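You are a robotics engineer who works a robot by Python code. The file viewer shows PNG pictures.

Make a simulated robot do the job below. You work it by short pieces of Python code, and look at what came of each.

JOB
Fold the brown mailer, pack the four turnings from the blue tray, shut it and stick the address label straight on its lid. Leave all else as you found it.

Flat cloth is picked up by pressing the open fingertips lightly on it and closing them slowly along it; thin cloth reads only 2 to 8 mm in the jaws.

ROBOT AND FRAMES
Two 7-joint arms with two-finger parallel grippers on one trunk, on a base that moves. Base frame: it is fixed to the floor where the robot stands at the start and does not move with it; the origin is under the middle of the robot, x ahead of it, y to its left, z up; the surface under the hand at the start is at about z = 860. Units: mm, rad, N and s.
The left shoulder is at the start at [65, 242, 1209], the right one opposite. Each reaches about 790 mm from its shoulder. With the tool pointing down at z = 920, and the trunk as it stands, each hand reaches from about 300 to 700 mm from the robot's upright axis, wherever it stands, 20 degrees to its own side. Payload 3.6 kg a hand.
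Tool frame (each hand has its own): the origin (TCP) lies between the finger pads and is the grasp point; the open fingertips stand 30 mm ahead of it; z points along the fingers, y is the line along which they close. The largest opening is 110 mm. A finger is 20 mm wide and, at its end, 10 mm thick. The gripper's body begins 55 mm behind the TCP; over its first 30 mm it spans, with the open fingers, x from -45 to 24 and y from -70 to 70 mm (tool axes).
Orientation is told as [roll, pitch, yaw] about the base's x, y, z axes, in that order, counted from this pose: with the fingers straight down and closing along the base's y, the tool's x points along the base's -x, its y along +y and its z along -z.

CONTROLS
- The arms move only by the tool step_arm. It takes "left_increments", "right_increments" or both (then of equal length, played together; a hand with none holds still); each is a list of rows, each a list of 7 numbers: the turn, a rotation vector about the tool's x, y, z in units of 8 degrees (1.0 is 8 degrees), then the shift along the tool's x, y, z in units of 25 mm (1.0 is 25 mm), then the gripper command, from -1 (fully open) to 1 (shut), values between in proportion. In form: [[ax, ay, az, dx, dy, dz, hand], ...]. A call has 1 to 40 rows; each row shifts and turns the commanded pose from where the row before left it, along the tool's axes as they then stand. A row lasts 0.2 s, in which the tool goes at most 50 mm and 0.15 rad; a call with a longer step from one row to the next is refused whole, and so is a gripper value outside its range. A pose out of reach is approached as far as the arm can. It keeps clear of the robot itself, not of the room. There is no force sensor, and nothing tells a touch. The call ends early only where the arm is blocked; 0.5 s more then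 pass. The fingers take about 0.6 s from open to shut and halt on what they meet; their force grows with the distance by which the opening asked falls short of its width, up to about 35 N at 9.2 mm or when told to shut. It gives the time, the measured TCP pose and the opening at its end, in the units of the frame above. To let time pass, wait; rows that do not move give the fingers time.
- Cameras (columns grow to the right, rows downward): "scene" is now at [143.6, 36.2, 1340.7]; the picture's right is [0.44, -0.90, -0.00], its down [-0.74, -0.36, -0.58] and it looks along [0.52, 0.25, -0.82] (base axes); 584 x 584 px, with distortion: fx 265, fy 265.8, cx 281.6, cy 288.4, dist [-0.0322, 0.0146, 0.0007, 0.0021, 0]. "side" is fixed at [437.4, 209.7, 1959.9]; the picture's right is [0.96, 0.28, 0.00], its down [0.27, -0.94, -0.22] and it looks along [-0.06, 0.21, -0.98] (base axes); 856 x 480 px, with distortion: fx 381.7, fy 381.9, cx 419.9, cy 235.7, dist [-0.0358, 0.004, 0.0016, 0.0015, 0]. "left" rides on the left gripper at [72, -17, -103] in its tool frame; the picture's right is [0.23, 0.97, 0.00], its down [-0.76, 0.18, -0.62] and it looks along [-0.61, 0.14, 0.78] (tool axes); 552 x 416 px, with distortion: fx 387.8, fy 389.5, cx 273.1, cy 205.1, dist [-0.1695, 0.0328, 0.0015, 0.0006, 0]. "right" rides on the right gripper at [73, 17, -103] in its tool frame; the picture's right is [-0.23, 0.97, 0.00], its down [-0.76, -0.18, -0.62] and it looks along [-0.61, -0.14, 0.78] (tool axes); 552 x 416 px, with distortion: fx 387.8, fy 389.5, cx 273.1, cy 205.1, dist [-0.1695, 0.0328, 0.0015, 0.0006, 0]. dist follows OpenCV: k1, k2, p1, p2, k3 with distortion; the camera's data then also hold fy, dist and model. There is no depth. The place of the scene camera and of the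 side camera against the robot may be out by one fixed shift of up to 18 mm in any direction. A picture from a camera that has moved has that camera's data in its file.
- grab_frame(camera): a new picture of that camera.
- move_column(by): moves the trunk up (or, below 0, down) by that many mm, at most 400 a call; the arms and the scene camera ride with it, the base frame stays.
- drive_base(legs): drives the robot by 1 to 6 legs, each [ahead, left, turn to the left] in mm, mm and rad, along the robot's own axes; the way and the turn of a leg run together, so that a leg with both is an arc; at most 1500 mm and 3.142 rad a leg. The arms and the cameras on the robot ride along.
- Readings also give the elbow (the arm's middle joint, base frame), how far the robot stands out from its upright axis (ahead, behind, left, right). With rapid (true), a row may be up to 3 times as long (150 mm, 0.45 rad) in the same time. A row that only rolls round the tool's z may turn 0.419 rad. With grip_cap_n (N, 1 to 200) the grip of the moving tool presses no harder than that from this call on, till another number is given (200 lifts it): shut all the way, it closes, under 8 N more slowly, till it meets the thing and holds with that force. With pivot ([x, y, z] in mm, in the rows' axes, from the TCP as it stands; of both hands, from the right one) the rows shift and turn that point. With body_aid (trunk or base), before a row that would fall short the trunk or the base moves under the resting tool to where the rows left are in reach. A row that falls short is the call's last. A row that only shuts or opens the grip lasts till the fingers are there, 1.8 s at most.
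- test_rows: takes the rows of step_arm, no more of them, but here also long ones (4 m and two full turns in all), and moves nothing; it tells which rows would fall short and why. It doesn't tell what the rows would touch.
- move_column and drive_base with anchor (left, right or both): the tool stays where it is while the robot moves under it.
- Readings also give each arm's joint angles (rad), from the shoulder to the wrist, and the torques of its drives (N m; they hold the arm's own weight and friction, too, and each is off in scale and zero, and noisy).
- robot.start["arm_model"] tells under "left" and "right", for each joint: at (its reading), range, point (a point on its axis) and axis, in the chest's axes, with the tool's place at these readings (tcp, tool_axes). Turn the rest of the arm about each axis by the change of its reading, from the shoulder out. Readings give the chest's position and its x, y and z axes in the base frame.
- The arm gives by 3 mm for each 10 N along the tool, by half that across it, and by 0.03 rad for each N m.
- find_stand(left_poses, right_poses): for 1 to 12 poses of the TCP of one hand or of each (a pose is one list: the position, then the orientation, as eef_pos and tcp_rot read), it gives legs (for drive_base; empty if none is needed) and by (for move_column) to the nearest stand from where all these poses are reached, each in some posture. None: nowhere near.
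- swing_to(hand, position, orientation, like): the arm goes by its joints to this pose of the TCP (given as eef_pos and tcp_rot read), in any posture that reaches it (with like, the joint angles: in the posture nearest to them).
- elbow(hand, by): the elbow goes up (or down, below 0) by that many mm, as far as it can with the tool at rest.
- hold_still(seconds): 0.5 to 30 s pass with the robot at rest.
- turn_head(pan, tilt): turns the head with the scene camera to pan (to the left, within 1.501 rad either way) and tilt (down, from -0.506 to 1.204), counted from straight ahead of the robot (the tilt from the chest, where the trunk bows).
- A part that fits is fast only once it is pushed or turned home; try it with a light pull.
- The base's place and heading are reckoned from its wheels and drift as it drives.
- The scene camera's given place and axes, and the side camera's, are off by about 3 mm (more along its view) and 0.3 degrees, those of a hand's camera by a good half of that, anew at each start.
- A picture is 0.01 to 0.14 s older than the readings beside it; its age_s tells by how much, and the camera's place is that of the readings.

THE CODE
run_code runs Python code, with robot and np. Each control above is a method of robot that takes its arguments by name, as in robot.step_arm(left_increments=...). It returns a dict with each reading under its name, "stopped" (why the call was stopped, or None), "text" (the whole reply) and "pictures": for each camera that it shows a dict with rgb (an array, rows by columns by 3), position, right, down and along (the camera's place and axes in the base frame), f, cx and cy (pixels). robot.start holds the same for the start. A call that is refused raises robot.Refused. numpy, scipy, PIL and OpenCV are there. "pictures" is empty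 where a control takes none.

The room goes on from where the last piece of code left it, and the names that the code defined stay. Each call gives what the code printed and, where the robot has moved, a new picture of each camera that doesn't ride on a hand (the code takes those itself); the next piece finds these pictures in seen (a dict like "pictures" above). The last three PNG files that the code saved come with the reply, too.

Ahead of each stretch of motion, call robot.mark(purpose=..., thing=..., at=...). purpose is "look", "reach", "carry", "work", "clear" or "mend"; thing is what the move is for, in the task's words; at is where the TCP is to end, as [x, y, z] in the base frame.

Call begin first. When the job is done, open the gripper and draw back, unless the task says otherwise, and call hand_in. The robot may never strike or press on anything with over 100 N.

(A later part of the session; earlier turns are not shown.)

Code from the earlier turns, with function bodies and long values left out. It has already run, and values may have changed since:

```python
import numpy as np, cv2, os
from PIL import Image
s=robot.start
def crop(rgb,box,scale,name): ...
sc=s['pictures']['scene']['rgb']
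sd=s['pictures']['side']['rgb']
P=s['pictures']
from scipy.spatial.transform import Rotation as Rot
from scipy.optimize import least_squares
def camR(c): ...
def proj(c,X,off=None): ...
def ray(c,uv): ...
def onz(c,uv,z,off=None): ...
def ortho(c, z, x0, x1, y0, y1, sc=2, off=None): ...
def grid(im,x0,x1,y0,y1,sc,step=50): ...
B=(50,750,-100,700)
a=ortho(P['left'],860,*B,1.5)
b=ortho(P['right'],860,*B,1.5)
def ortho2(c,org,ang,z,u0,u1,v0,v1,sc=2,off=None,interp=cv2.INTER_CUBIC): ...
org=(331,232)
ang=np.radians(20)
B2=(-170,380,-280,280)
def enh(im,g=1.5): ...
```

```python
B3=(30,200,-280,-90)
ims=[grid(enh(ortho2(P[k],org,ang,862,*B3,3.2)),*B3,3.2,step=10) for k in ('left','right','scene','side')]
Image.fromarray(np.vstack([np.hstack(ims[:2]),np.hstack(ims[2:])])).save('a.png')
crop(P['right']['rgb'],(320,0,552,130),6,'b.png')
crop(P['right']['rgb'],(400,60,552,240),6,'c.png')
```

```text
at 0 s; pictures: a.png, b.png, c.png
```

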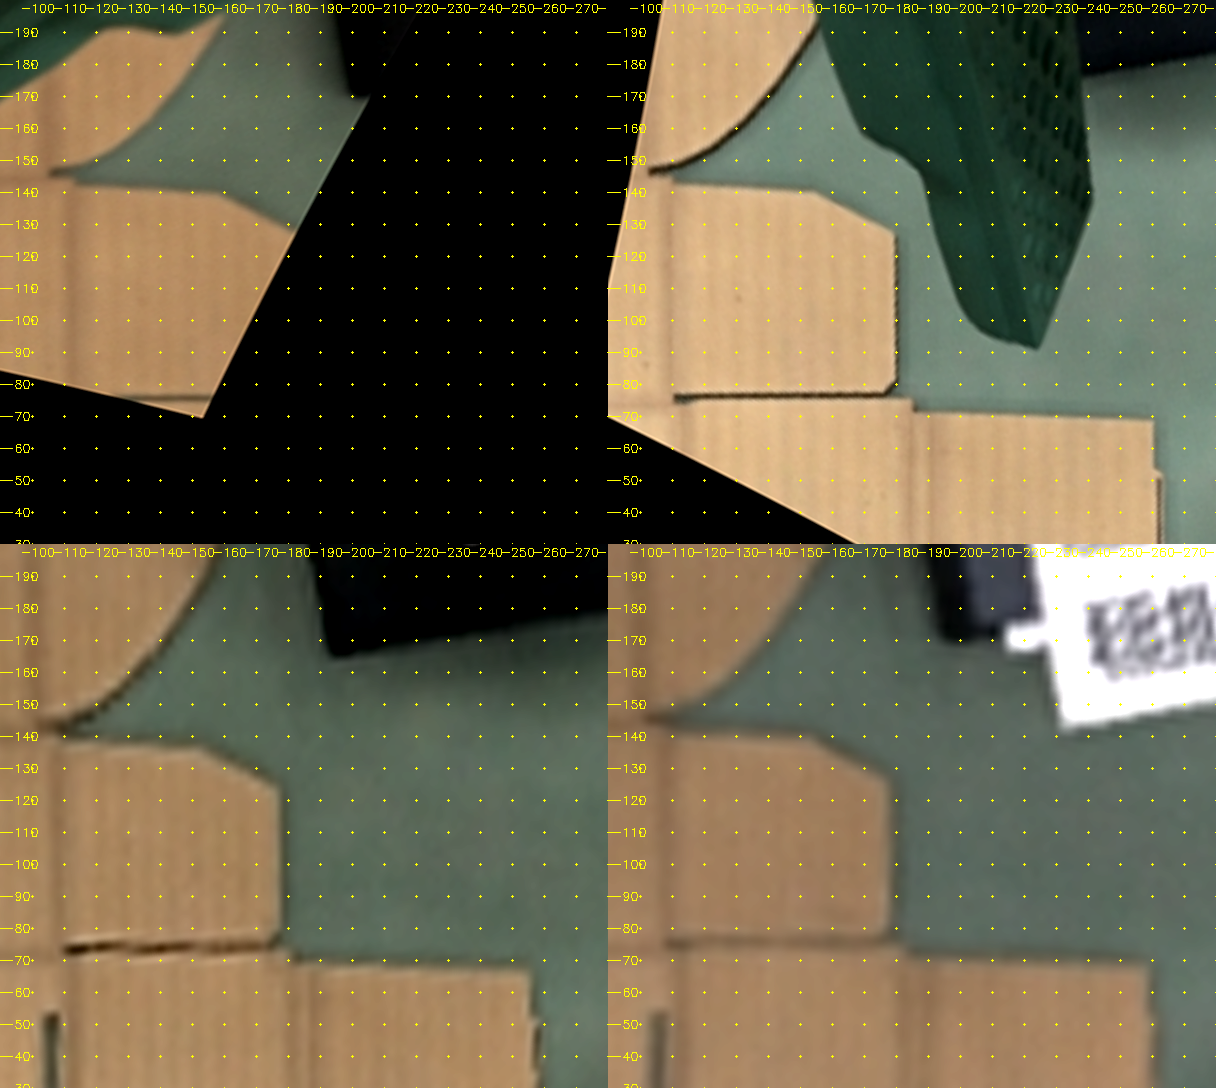

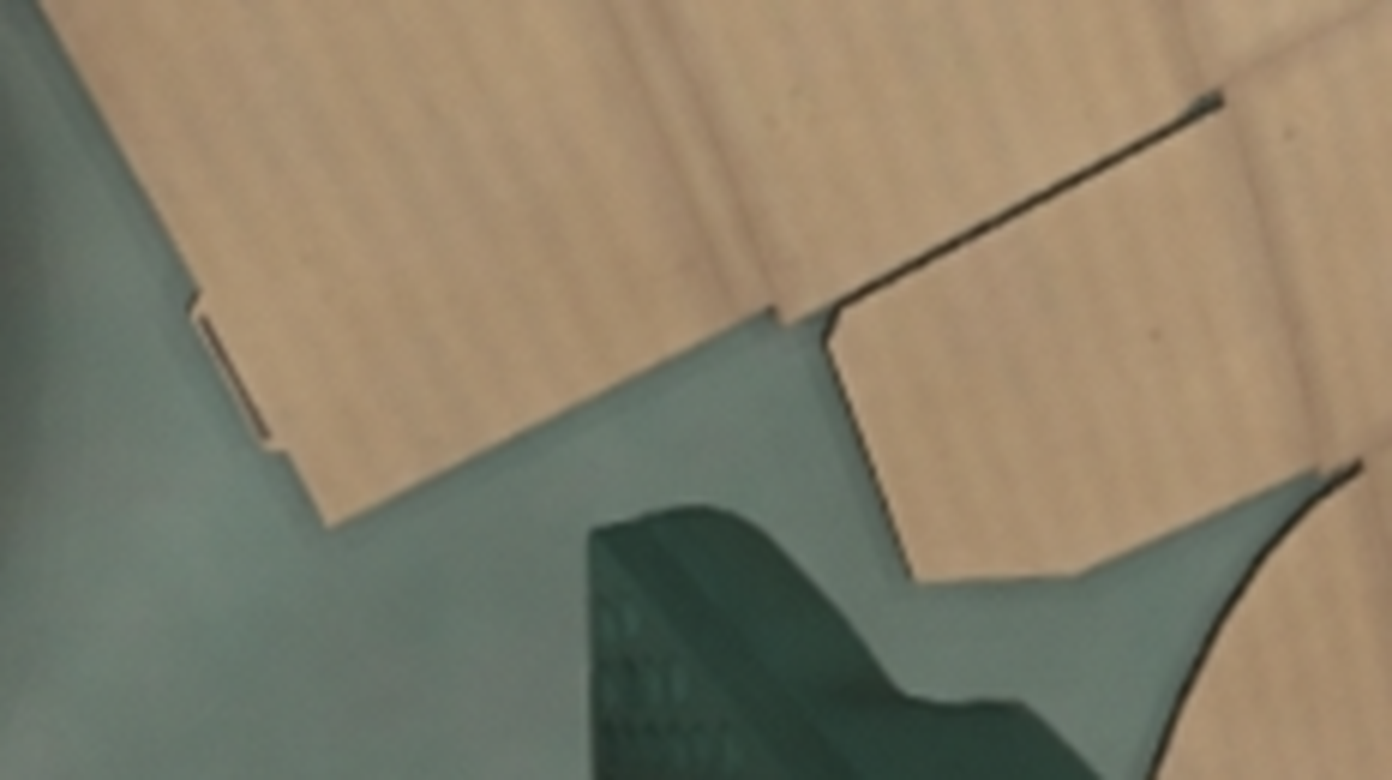

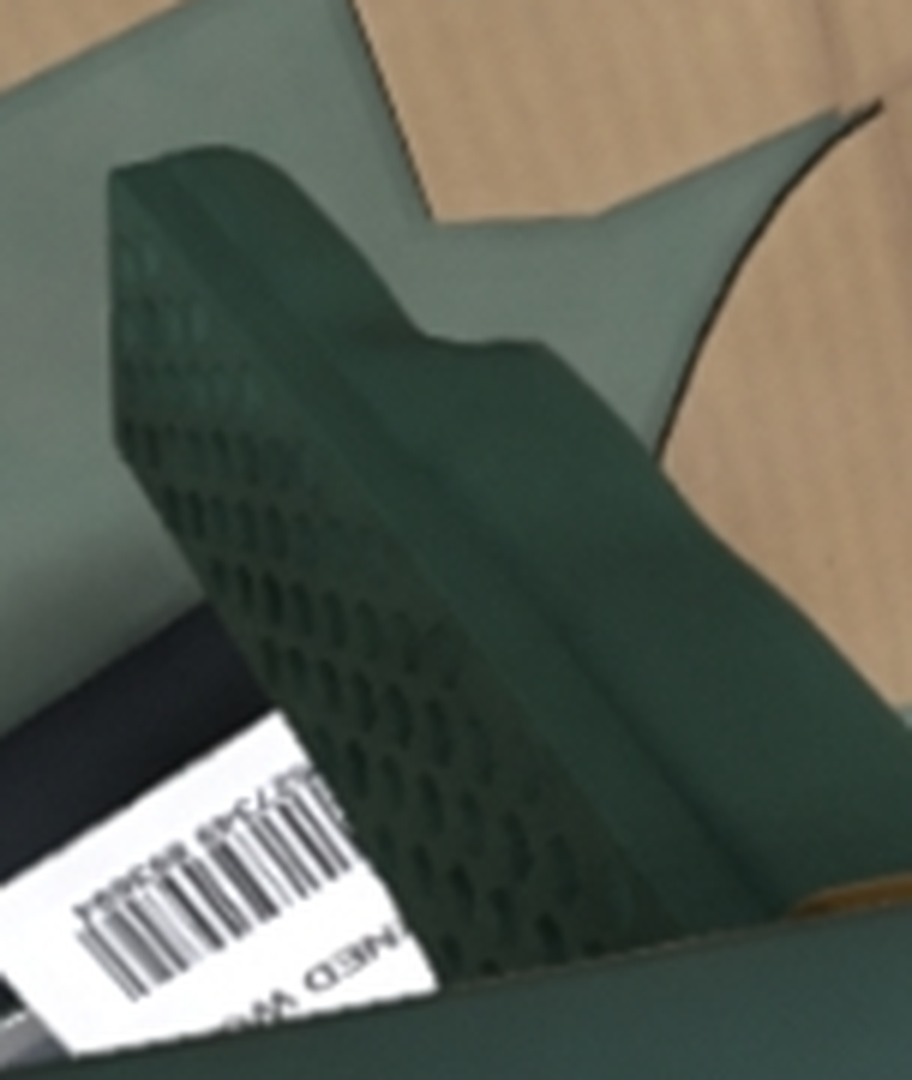

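```python
B4=(-1100,500,-700,1000)
Image.fromarray(grid(ortho2(P['side'],org,ang,862,*B4,.7),*B4,.7,step=100)).save('a.png')
Image.fromarray(grid(ortho2(P['side'],org,ang,0,*B4,.7),*B4,.7,step=100)).save('b.png')
# card panel
src=np.float32([[108,163],[135.5,165],[145,229],[119,227]])
crop(sc,(100,180,150,230),20,'c.png')
def RPY(r,p,y): return Rot.from_euler('xyz',[r,p,y]).as_matrix()@np.diag([-1.,1,-1])
def toRPY(R): return Rot.from_matrix(R@np.diag([-1.,1,-1])).as_euler('xyz')
for x,y in ((250,0),(300,-30),(600,0),(650,0),(700,0),(700,100),(650,150),(750,90)):
    r=robot.find_stand(left_poses=[[x,y,892,0,0,0]])
    print(x,y,{k:v for k,v in r.items() if k in('text',)} if isinstance(r,dict) else r)
```

```text
250 0 {'text': 'legs: []\nby: 100.0'}
300 -30 {'text': 'legs: []\nby: 0.0'}
600 0 {'text': 'legs: [[150.0, -75.0, 0.0]]\nby: 0.0'}
650 0 {'text': 'legs: [[150.0, -75.0, 0.0]]\nby: 0.0'}
700 0 {'text': 'legs: [[150.0, -75.0, 0.0], [0.0, 0.0, -0.262]]\nby: 0.0'}
700 100 {'text': 'legs: [[150.0, -75.0, 0.0], [0.0, 0.0, -0.262]]\nby: 0.0'}
650 150 {'text': 'legs: [[150.0, 0.0, 0.0]]\nby: 0.0'}
750 90 {'text': 'legs: [[75.0, -75.0, 0.0], [0.0, 0.0, -0.524]]\nby: -100.0'}
at 0 s; pictures: scene, side, a.png, b.png, c.png
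```

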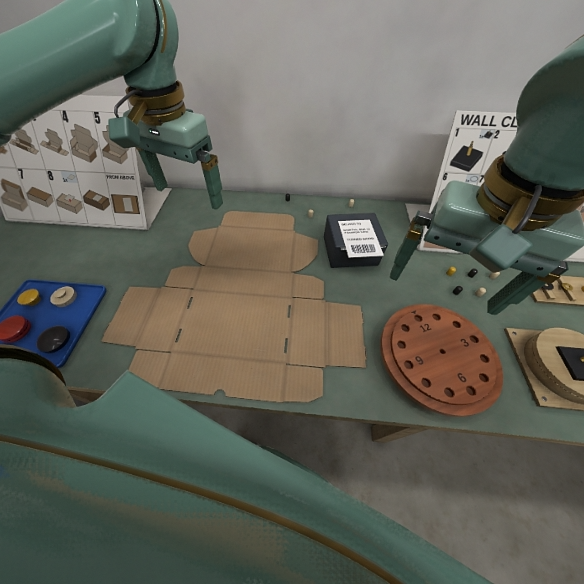

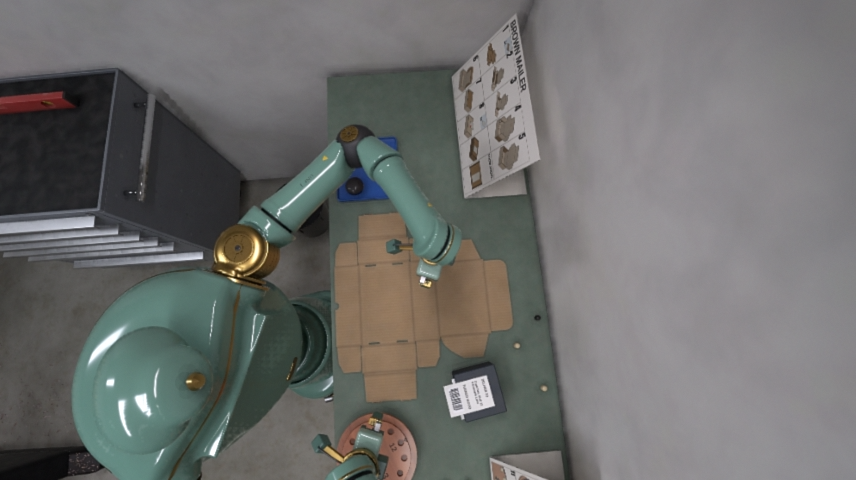

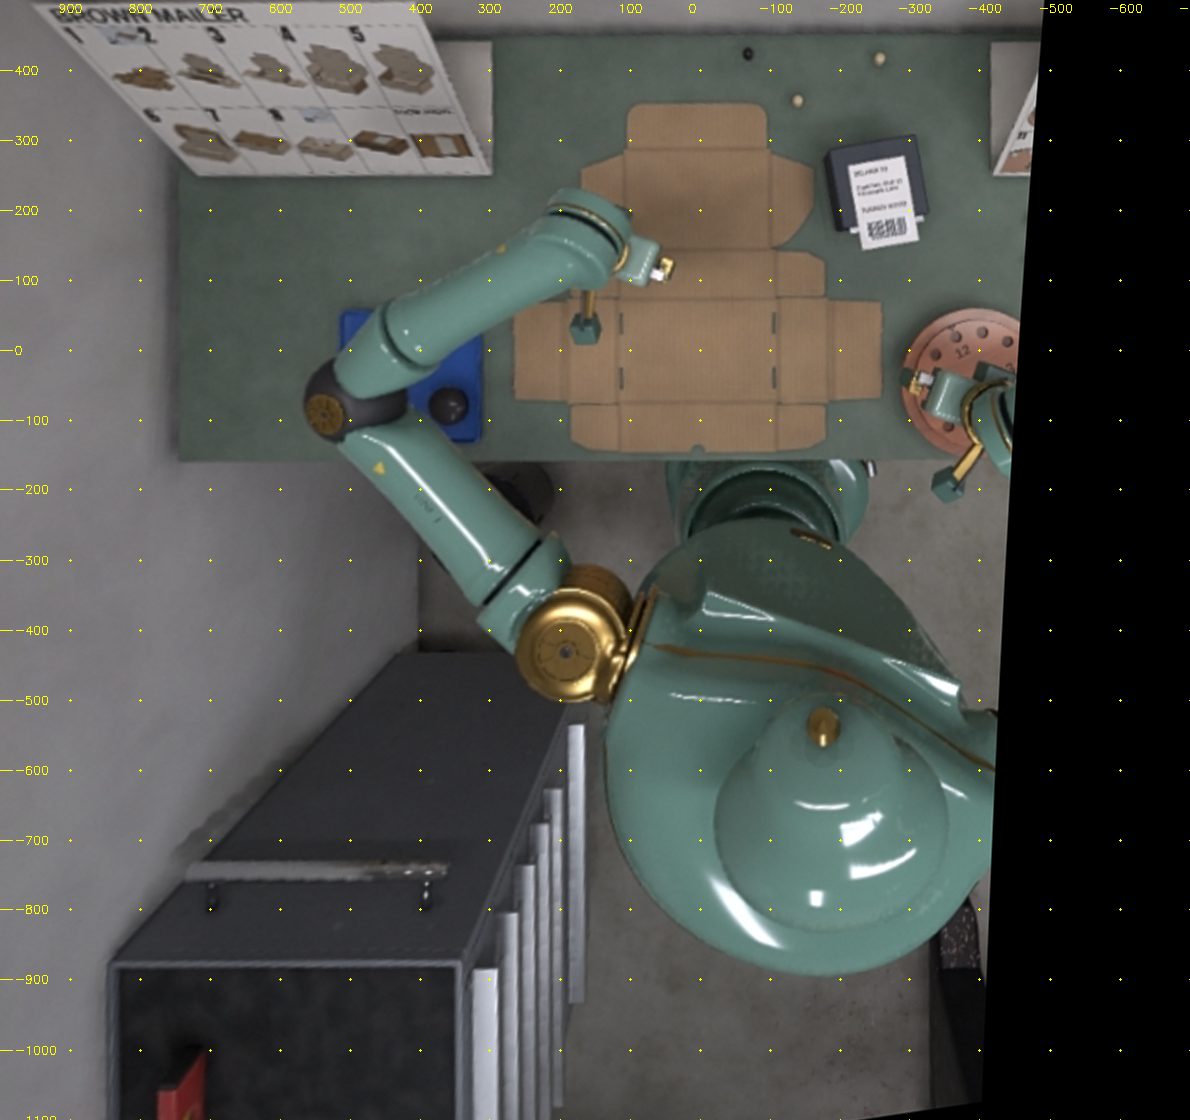

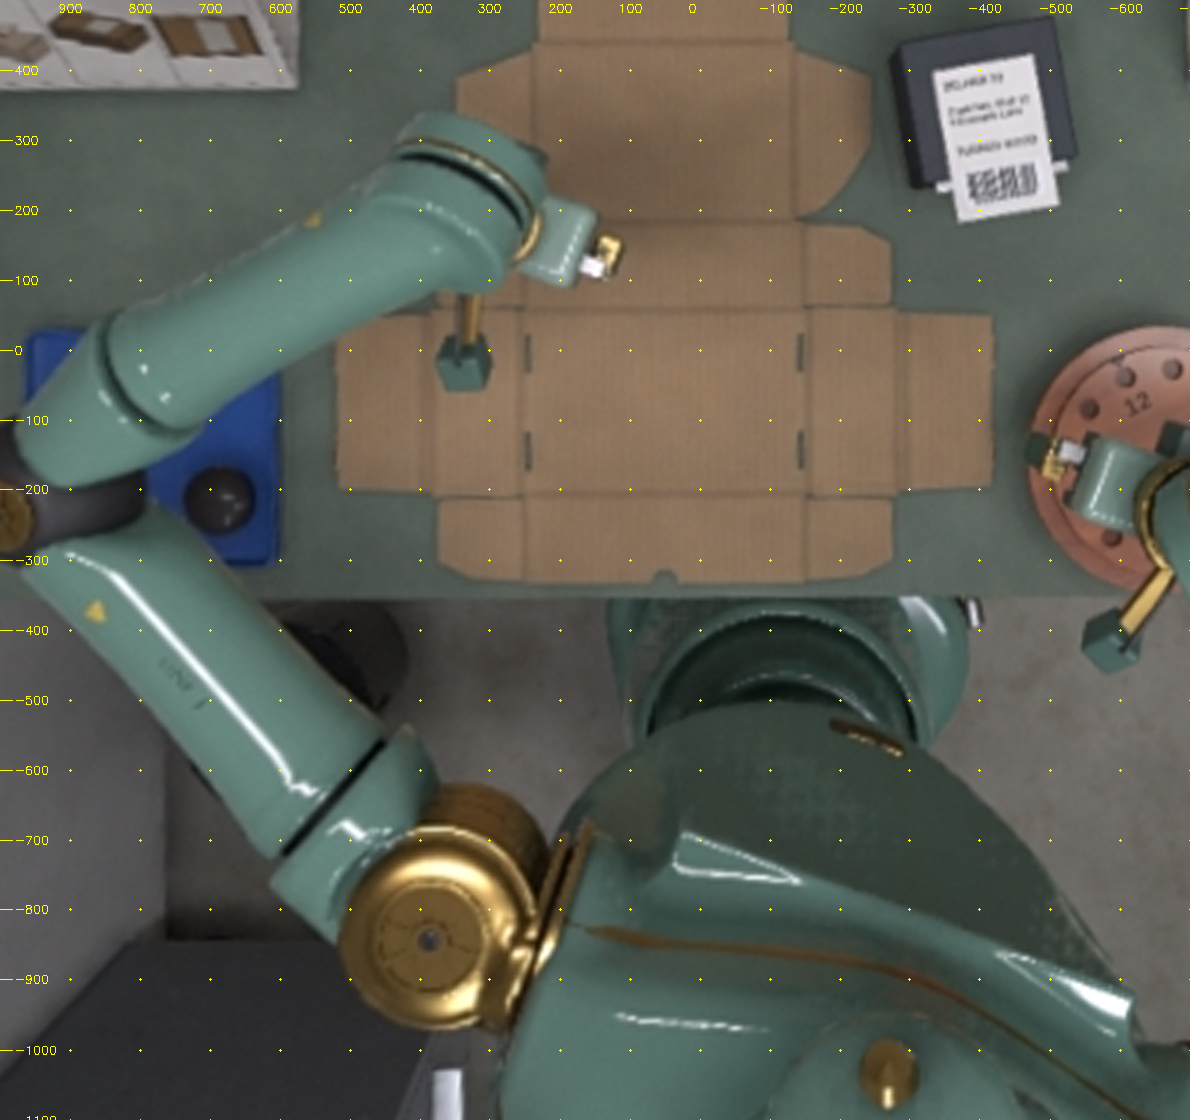

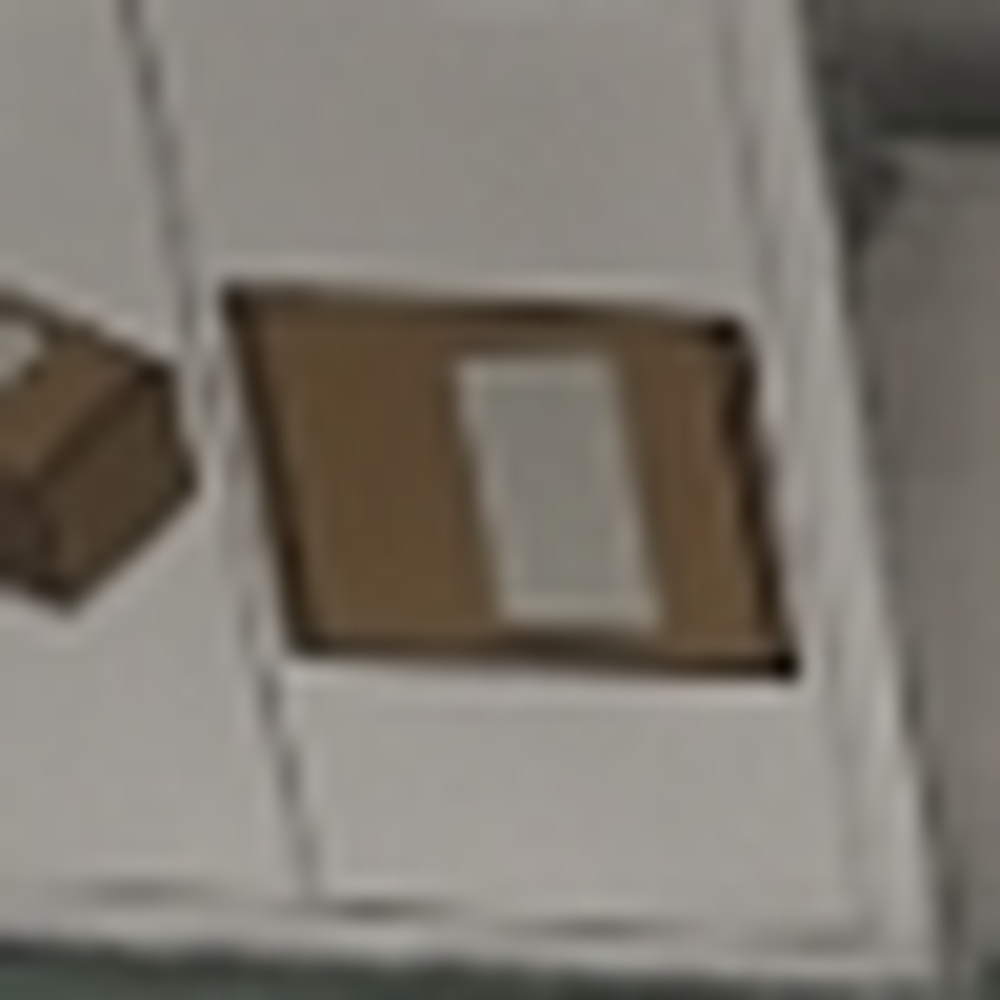

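```python
def plane_img(c,O,A,Bv,a0,a1,b0,b1,sc,off=None):
    # rows: a from a1 down to a0 ; cols: b from b1 down to b0
    As=a1-(np.arange(int((a1-a0)*sc))+.5)/sc; Bs=b1-(np.arange(int((b1-b0)*sc))+.5)/sc
    U,V=np.meshgrid(As,Bs,indexing='ij')
    X=np.array(O)+U[...,None]*np.array(A)+V[...,None]*np.array(Bv)
    uv=proj(c,X.reshape(-1,3),off).astype(np.float32)
    return cv2.remap(c['rgb'],uv[:,0].reshape(U.shape),uv[:,1].reshape(U.shape),cv2.INTER_CUBIC)
ims=[]
for h in ('left','right'):
    R=RPY(*s[h+'_tcp_rot']); p=np.array(s[h+'_eef_pos'])
    bb=(-50,45,-85,85)
    im=plane_img(P[h],p+R[:,0]*10,R[:,2],R[:,1],*bb,6)
    im=np.clip(im*1.6,0,255).astype(np.uint8)
    ims.append(grid(im,*bb,6,step=10))
Image.fromarray(np.vstack(ims)).save('a.png')
crop(sc,(0,265,120,375),9,'b.png')
crop(sc,(310,200,410,280),11,'c.png')
```

```text
at 0 s; pictures: a.png, b.png, c.png
```

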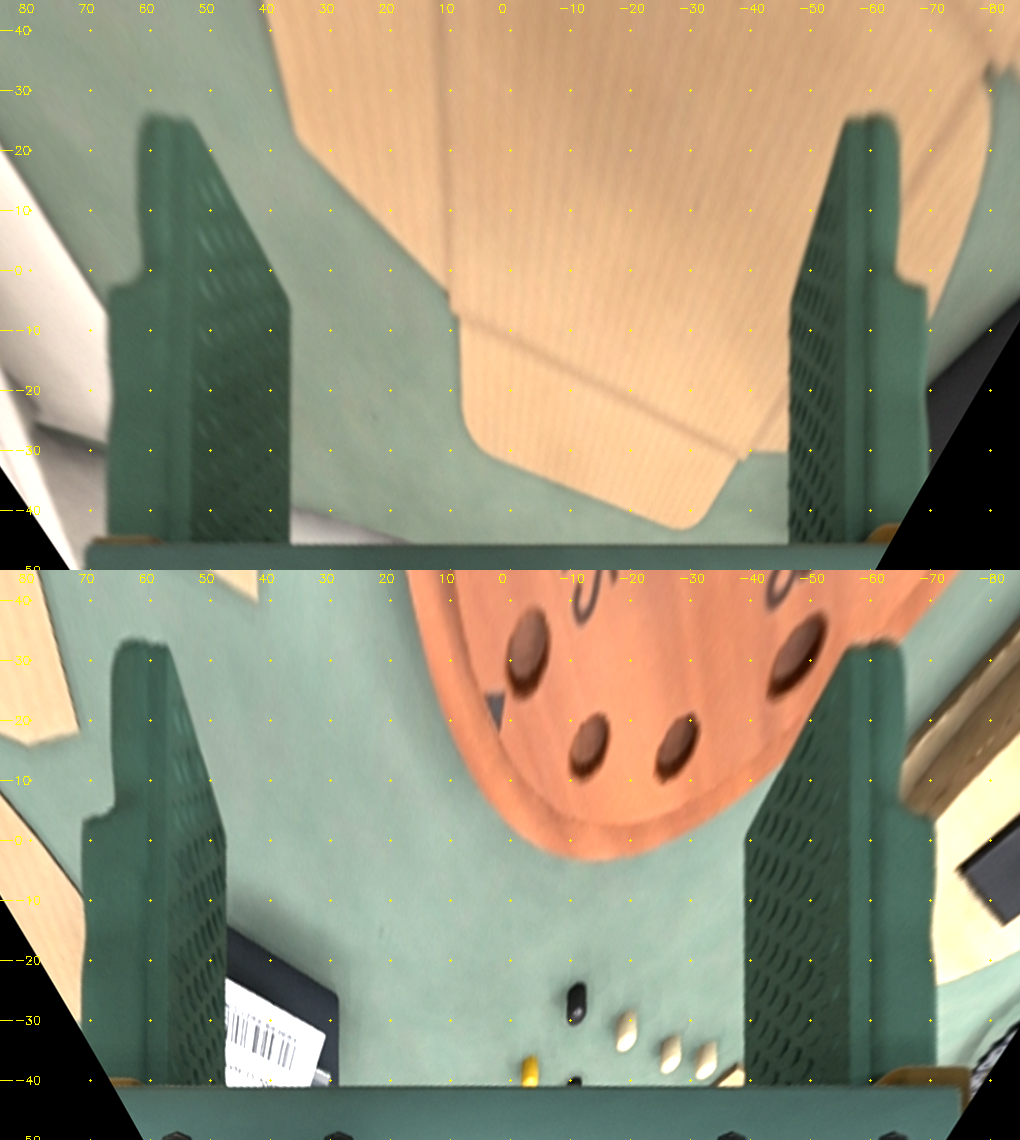

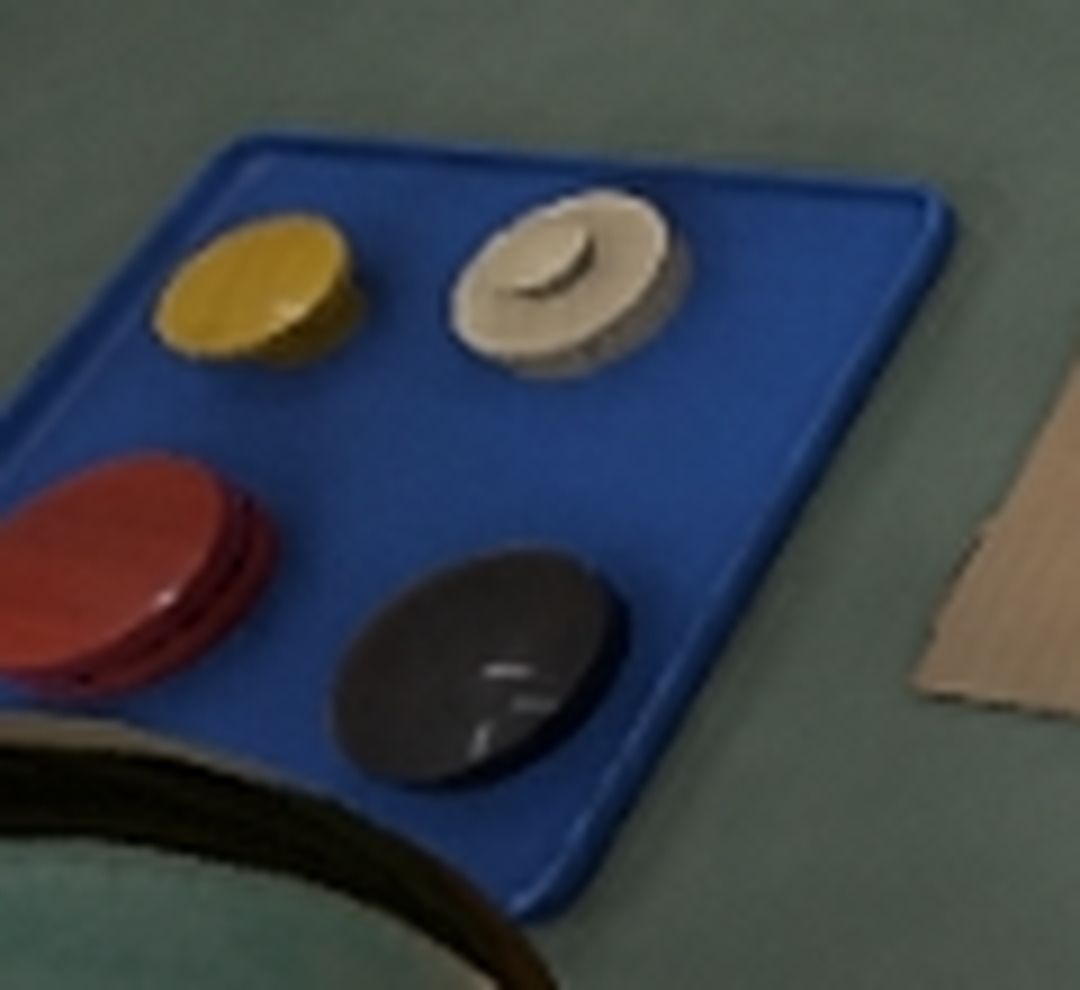

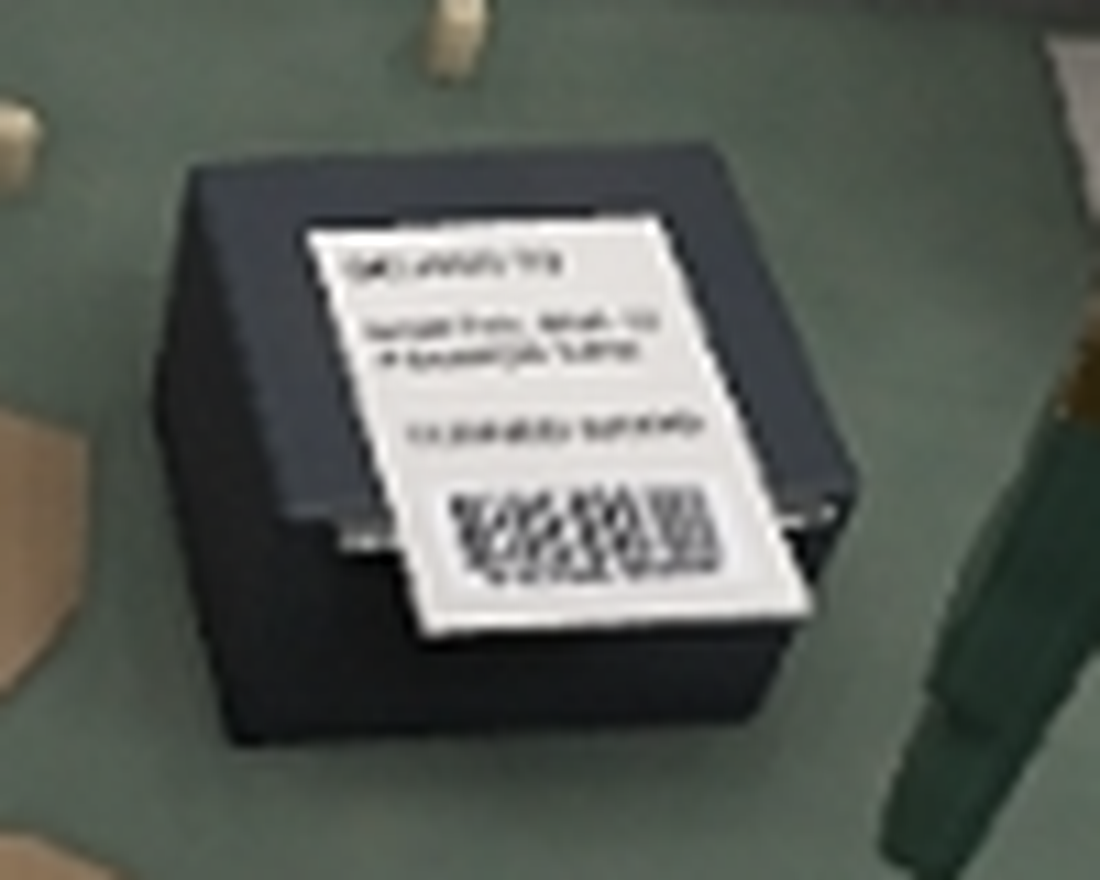

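```python
Image.fromarray(np.vstack([np.hstack([np.array(Image.fromarray(np.clip(P[h]['rgb']*1.5,0,255).astype(np.uint8)).crop(b).resize((600,600),Image.BICUBIC)) for b in bs]) for h,bs in (('left',[(85,75,160,150),(380,135,455,210)]),('right',[(95,135,170,210),(395,72,470,147)]))])).save('a.png')
for h in ('left','right'):
    R=RPY(*s[h+'_tcp_rot']); p=np.array(s[h+'_eef_pos'])
    pts=np.array([[10,-55,30],[-10,-55,30],[10,55,30],[-10,55,30]])
    print(h,proj(P[h],p+pts@R.T).round(1))
    print((P[h]['position']-p)@R, camR(P[h])@R)
AM=s['arm_model']
def fk_chest(h,q,alljoints=False):
    m=AM[h]; R=np.eye(3); t=np.zeros(3); J=[]
    for i in range(7):
        a=np.array(m['axis'][i]); a/=np.linalg.norm(a); c=np.array(m['point'][i])
        J.append((R@c+t,R@a))
        Ri=Rot.from_rotvec(a*(q[i]-m['at'][i])).as_matrix()
        t=R@(c-Ri@c)+t; R=R@Ri
    p=R@np.array(m['tcp'])+t; Rt=R@np.array(m['tool_axes']).T
    return (p,Rt,J) if alljoints else (p,Rt)
def chest(r): 
    A=np.array(r['chest axes']).T; u,_,vt=np.linalg.svd(A); return np.array(r['chest position']),u@vt
def fk(h,r):
    cp,cR=chest(r); p,R=fk_chest(h,r[h+'_joint angles']); return cp+cR@p,cR@R
for h in ('left','right'):
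    p,R=fk(h,s); print(h,p,toRPY(R),s[h+'_eef_pos'])
```

```text
left [[133.9  83.9]
 [132.3 131.2]
 [412.  143.1]
 [392.6 182.6]]
[  70.63782369  -16.55896669 -104.52941445] [[ 2.26106409e-01  9.74102603e-01 -1.03173061e-04]
 [-7.62116090e-01  1.76834631e-01 -6.22823072e-01]
 [-6.06675331e-01  1.40902918e-01  7.82362710e-01]]
right [[135.2 150.4]
 [154.7 189.5]
 [414.5  91.3]
 [415.8 138.3]]
[  73.00485426   16.5        -102.3541951 ] [[-2.26860510e-01  9.73926970e-01 -7.52753375e-04]
 [-7.61019447e-01 -1.77749369e-01 -6.23902687e-01]
 [-6.07769455e-01 -1.40966022e-01  7.81501677e-01]]
left [ 425.71081023  353.00925289 1099.51139939] [-0.00018311 -0.00034784  0.00068255] [425.3, 353.7, 1098.0]
right [ 404.36867158  -68.81907395 1103.2139461 ] [ 0.00042841  0.00142637 -0.00017532] [405.6, -67.6, 1103.7]
at 0 s; pictures: a.png
```

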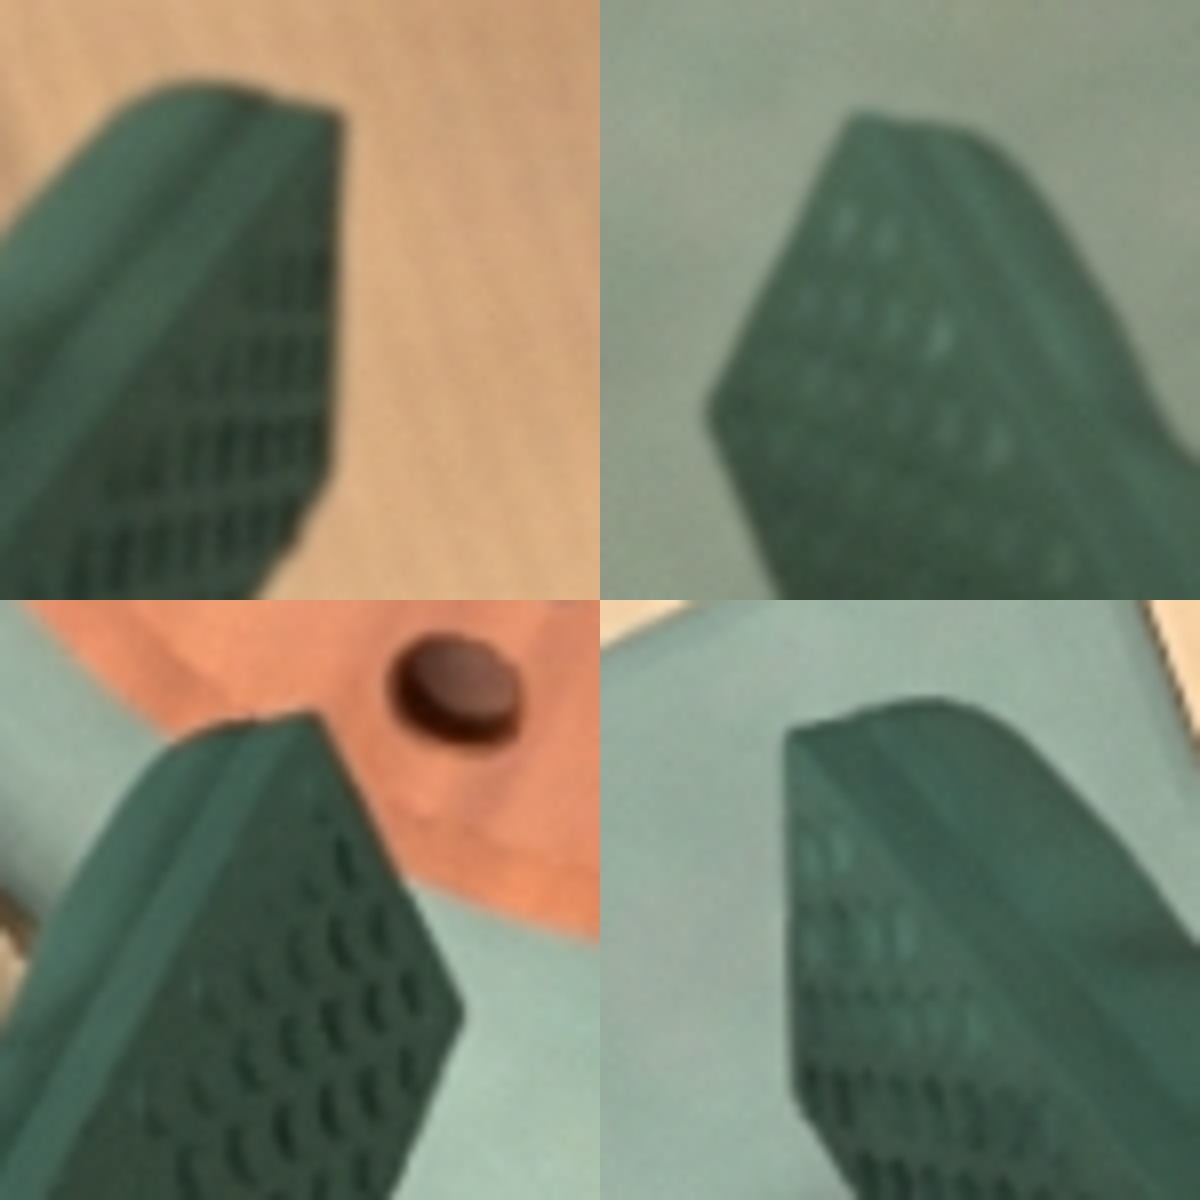

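```python
obs={'left':np.array([[85+345/8,75+112/8],[85+330/8,75+478/8],[380+(856-600)/8,135+110/8],[380+(703-600)/8,135+411/8]])-.5,
     'right':np.array([[95+319/8,135+(710-600)/8],[95+465/8,135+(1005-600)/8],[395+(784-600)/8,72+(732-600)/8],[395+(794-600)/8,72+(1098-600)/8]])-.5}
CT={}
for h in ('left','right'):
    p,R=fk(h,s)
    Rc=camR(P[h])@R
    c0=(P[h]['position']-p)@R
    def cam(pos,Rc): 
        c=dict(P[h]); c['position']=pos; c['right'],c['down'],c['along']=Rc; return c
    def f(x):
        pts=np.array([[x[3],-55,30],[-x[3],-55,30],[x[3],55,30],[-x[3],55,30]])
        return (proj(cam(x[:3],Rc),pts)-obs[h]).ravel()
    r=least_squares(f,np.r_[c0,10]); print(h,c0.round(1),r.x.round(2),r.fun.round(2))
    CT[h]=(r.x[:3],Rc,c0)
```

```text
left [  70.9  -16.  -103.1] [  70.41  -15.38 -100.81    9.47] [-0.34 -0.18  0.47 -0.34 -0.18  0.12  0.07  0.45]
right [  71.7   17.7 -102.9] [  70.64   15.79 -101.04    9.39] [-0.16 -0.1   0.24  0.49  0.06  0.14 -0.12 -0.51]
at 0 s; pictures: none, as the robot has not moved
```

```python
from scipy.spatial.transform import Slerp
from scipy.interpolate import PchipInterpolator
np.set_printoptions(suppress=True,precision=2,linewidth=160)
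class Fr:
    def __init__(s,x,y,z,ang): s.o=np.array([x,y,z],float); s.ang=ang; s.R=Rot.from_euler('z',ang).as_matrix()
    def w(s,p): return s.o+np.array(p,float)@s.R.T
    def l(s,p): return (np.array(p,float)-s.o)@s.R
BF=Fr(331,232,861.5,np.radians(20))
D0=np.diag([-1.,1,-1])
def rx(d): return Rot.from_euler('x',d,degrees=True).as_matrix()
def ry(d): return Rot.from_euler('y',d,degrees=True).as_matrix()
def rz(d): return Rot.from_euler('z',d,degrees=True).as_matrix()
def ori(front=0,left=0,yaw=0):
    "hand's top leans towards the robot by front, towards +v by left (box axes); yaw about the vertical last"
    return rz(yaw)@ry(-front)@rx(-left)@D0
def pose(pt,Rl,tp=(0,0,30),F=None):
    "tool point tp at box point pt"
    F=F or BF; R=F.R@Rl
    return F.w(pt)-R@np.array(tp,float),R
cmd={}; 
for h in ('left','right'):
    p,R=fk(h,s); cmd[h]=[p,R,110.]
last=s; LOG=[]
def rows_of(h,seq,start=None):
    p,R,g=start or cmd[h]; out=[]
    for p2,R2,g2 in seq:
        a=Rot.from_matrix(R.T@R2).as_rotvec()/np.radians(8); d=R.T@(p2-p)/25
        out.append([*map(float,a),*map(float,d),float(np.clip(1-g2/55,-1,1))]); p,R=p2,R2
    return out
def path(h,wps,v=35,w=0.11,n=None,start=None,ease=True,nmin=2):
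    "smooth path through waypoints (p,R,g)"
    W=[tuple(start or cmd[h])]+list(wps)
    L=[max(np.linalg.norm(b[0]-a[0])/v,Rot.from_matrix(a[1].T@b[1]).magnitude()/w,abs(b[2]-a[2])/45,1e-3) for a,b in zip(W,W[1:])]
    t=np.r_[0,np.cumsum(L)]
    n=n or max(nmin,int(np.ceil(t[-1]*(1.15 if ease else 1)+(1 if ease else 0))))
    x=np.arange(1,n+1)/n
    if ease:
        xx=np.linspace(0,1,400); k=min(.3,2.0/n); vel=np.minimum(1,np.minimum(xx,1-xx)/k+.15); c=np.r_[0,np.cumsum((vel[1:]+vel[:-1])/2)]; x=np.interp(x,xx,c/c[-1])
    tt=np.clip(x*t[-1],0,t[-1])
    ps=PchipInterpolator(t,np.array([a[0] for a in W]))(tt) if len(W)>2 else W[0][0]+np.outer(x,W[1][0]-W[0][0])
    Rs=Slerp(t,Rot.from_matrix([a[1] for a in W]))(tt).as_matrix()
    gs=np.interp(tt,t,[a[2] for a in W])
    return [(ps[i],Rs[i],float(gs[i])) for i in range(n)]
def pad(seq,n,h,front=False):
    if front: return [tuple(cmd[h])]*(n-len(seq))+list(seq)
    return list(seq)+[seq[-1]]*(n-len(seq))
def report(r,hs=('left','right')):
    for h in hs:
        p,R=fk(h,r); pc,Rc,g=cmd[h]
        print(h,'cmd tip',BF.l(pc+30*Rc[:,2]).round(1),'| eef-cmd',((np.array(r[h+'_eef_pos'])-pc)@BF.R).round(1),'fk-cmd',((p-pc)@BF.R).round(1),'rot',np.degrees(Rot.from_matrix(RPY(*r[h+'_tcp_rot'])@Rc.T).as_rotvec()@BF.R).round(1),'open',r[h+'_gripper_width'],'q',r[h+'_joint angles'],'elbow',BF.l(r[h+'_elbow']).round(0))
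def go(left=None,right=None,quiet=False,**kw):
    global last
    seqs={h:q for h,q in (('left',left),('right',right)) if q}
    n=max(len(q) for q in seqs.values())
    seqs={h:pad(q,n,h) for h,q in seqs.items()}
    for i in range(0,n,40):
        a={h+'_increments':rows_of(h,q[i:i+40]) for h,q in seqs.items()}
        r=robot.step_arm(**a,**kw); last=r
        for h,q in seqs.items(): cmd[h]=list(q[i:i+40][-1])
        LOG.append((r,{h:list(cmd[h]) for h in cmd}))
        if r['stopped']: print('STOPPED',r['stopped']); print(r['text']); break
    if not quiet: print('t',r['time_s'],'rows',n); report(r,seqs)
    return r
def test(left=None,right=None):
    seqs={h:q for h,q in (('left',left),('right',right)) if q}
    n=max(len(q) for q in seqs.values()); seqs={h:pad(q,n,h) for h,q in seqs.items()}
    idx=np.unique(np.round(np.linspace(0,n-1,min(n,40))).astype(int))
    r=robot.test_rows(**{h+'_increments':rows_of(h,[q[i] for i in idx]) for h,q in seqs.items()})
    print(r['text']); return r
def mark(purpose,thing,seq_or_p):
    p=seq_or_p[-1][0] if isinstance(seq_or_p,list) else seq_or_p
    robot.mark(purpose=purpose,thing=thing,at=[float(round(x,1)) for x in p])
def grab(c):
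    r=robot.grab_frame(camera=c); return r['pictures'][c]
Rh=ori(front=30)
hold_hover=(*pose((-20,-115,22),Rh,(10,0,30)),110.)
Rl=ori(left=1.8)
lift_hover=(*pose((232,171,20),Rl,(0,55,30)),110.)
sl=path('left',[lift_hover]); sr=path('right',[hold_hover])
print(len(sl),len(sr))
def flap_pose(gam,beta,s_in,gap,r=160,lidrel=0):
    # fork on the left dust flap; gam wall angle, lidrel lid angle against wall, beta flap angle
    A=ry(-gam); Lm=A@ry(-lidrel)
    o=np.array([72.5,0,1])+A@np.array([71,0,0])
    pt=o+Lm@np.array([r-71,104.5+s_in*np.cos(np.radians(beta)),s_in*np.sin(np.radians(beta))])
    return (*pose(pt,Lm@ori(left=90-beta)),gap)
tl=path('left',[lift_hover,flap_pose(0,50,30,30),flap_pose(30,35,20,5),flap_pose(60,20,20,5),flap_pose(90,10,20,5),flap_pose(120,10,20,5),flap_pose(140,10,20,5,lidrel=-30)],n=40)
test(tl,sr)
```

```text
9 10
left hand would fall short: row 36, 37 (row 36: joint 5 at its end (1 is at the shoulder); short by 18.0 mm and 0.105 rad; another posture of the arm reaches the last pose; with body_aid the robot looks for a place from which the rows are in reach)
at 0 s; pictures: scene, side
```

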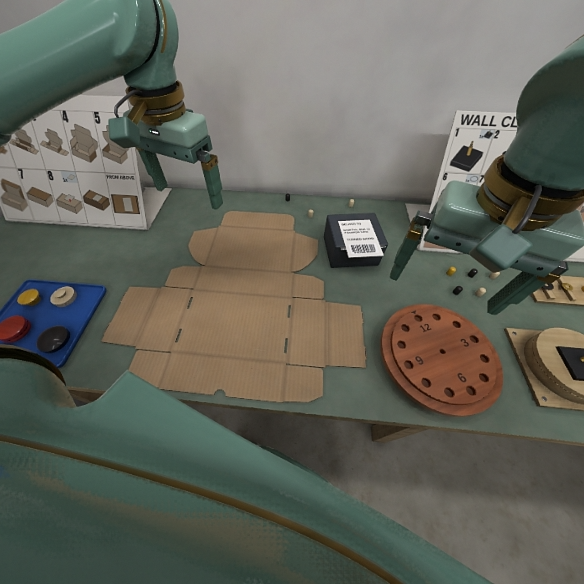

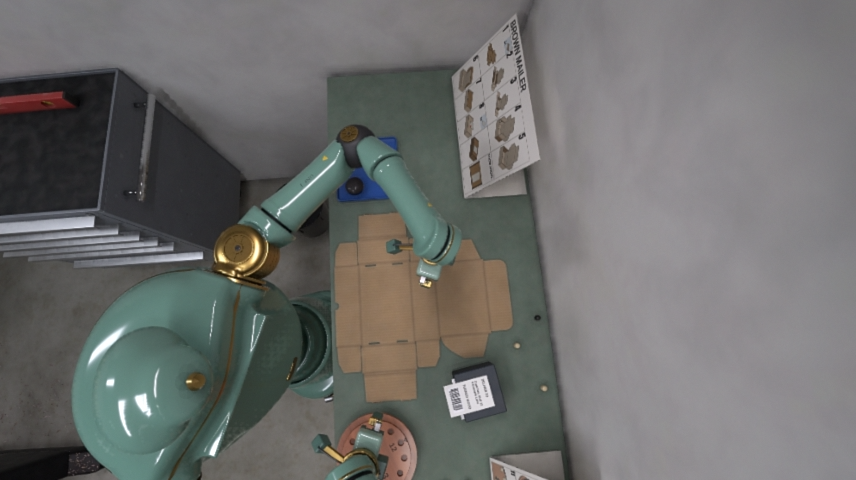

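```python
mark('reach','brown mailer',sl)
r=go(sl,sr)
L1=grab('left'); R1=grab('right')
for h,c in (('left',L1),('right',R1)):
    p,R=fk(h,r); print(h,(c['position']-p)@R,(c['position']-cmd[h][0])@cmd[h][1], np.degrees(Rot.from_matrix(camR(c).T@CT[h][1]@cmd[h][1].T).as_rotvec()))
print(r['chest position'],r['chest axes'],r['robot x, y, heading'])
Image.fromarray(np.hstack([L1['rgb'],R1['rgb']])).save('a.png')
```

```text
t 3.2 rows 10
left cmd tip [232.  116.   21.7] | eef-cmd [-0.2 -0.1  0.7] fk-cmd [0.5 2.6 1.4] rot [ 0.1 -0.2 -0.1] open 109.9 q [1.208, 1.054, -1.192, 1.44, 1.915, -1.768, 1.243] elbow [ -9. 286. 273.]
right cmd tip [ -11.3 -115.    27. ] | eef-cmd [ 0.3 -1.3 -1.5] fk-cmd [ 1.3 -0.4 -1.2] rot [-0.1  0.3 -0.1] open 110.0 q [1.775, -0.223, -2.056, 1.892, -2.627, 1.468, -1.569] elbow [-100. -367.  355.]
left [  73.44  -17.25 -101.76] [  73.03  -14.73 -103.18] [ 0.2  -0.19 -0.06]
right [  73.72   15.99 -103.41] [  72.78   15.93 -101.97] [-0.25  0.22  0.02]
[46.5, 1.2, 1211.4] [[0.9919, 0.0, -0.127], [0.0, 1.0, -0.0002], [0.127, 0.0002, 0.9919]] [0.8, -0.9, -0.0]
at 3 s; pictures: scene, side, a.png
```

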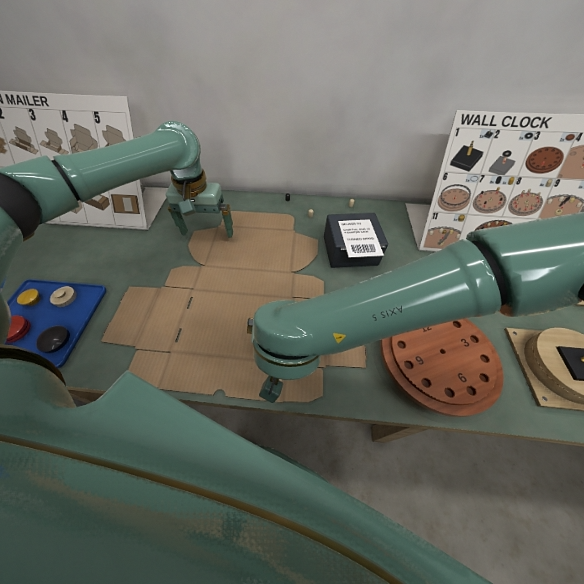

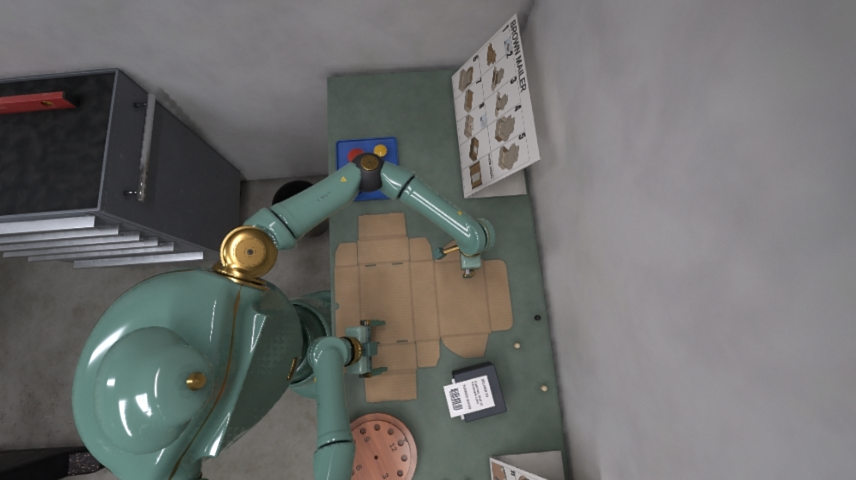

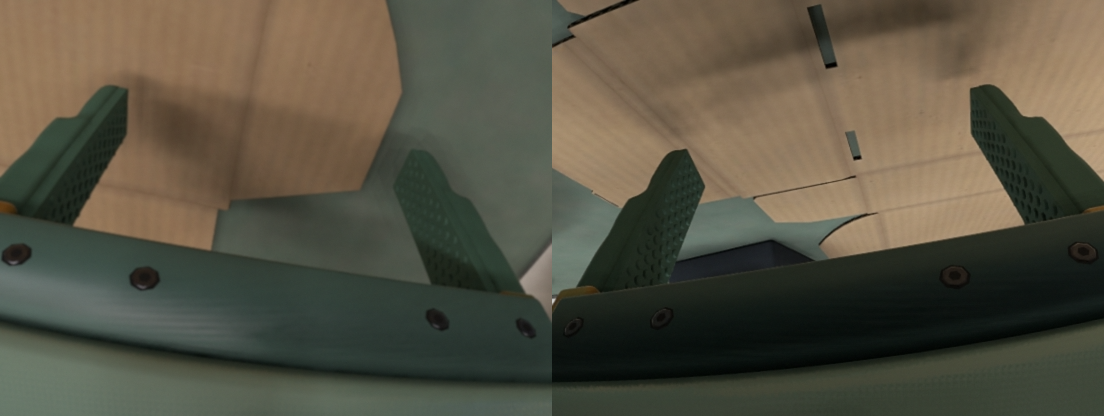

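```python
def hcam(h,c,pose_=None,dp=np.zeros(3)):
    p,R=(pose_ or cmd[h])[:2]
    d=dict(c); d['position']=p+dp+R@CT[h][0]; d['right'],d['down'],d['along']=CT[h][1]@R.T; return d
L0c=hcam('left',P['left'],fk('left',s)); R0c=hcam('right',P['right'],fk('right',s))
L1c=hcam('left',L1); R1c=hcam('right',R1)
def bimg(c,bb,w=1.5,sc=4,F=None,off=None):
    F=F or BF
    return plane_img(c,F.w((0,0,w)),F.R[:,0],F.R[:,1],*bb,sc,off)
bb=(190,320,60,190)
a=[grid(enh(bimg(c,bb,sc=5)),*bb,5,step=10) for c in (L0c,L1c)]
bb=(-70,160,-270,-40)
b=[grid(enh(bimg(c,bb,sc=2.83)),*bb,2.83,step=20) for c in (R0c,R1c)]
Image.fromarray(np.vstack([np.hstack(a),np.hstack(b)])).save('a.png')
crop(R1['rgb'],(200,0,340,190),6,'b.png')
```

```text
at 3 s; pictures: a.png, b.png
```

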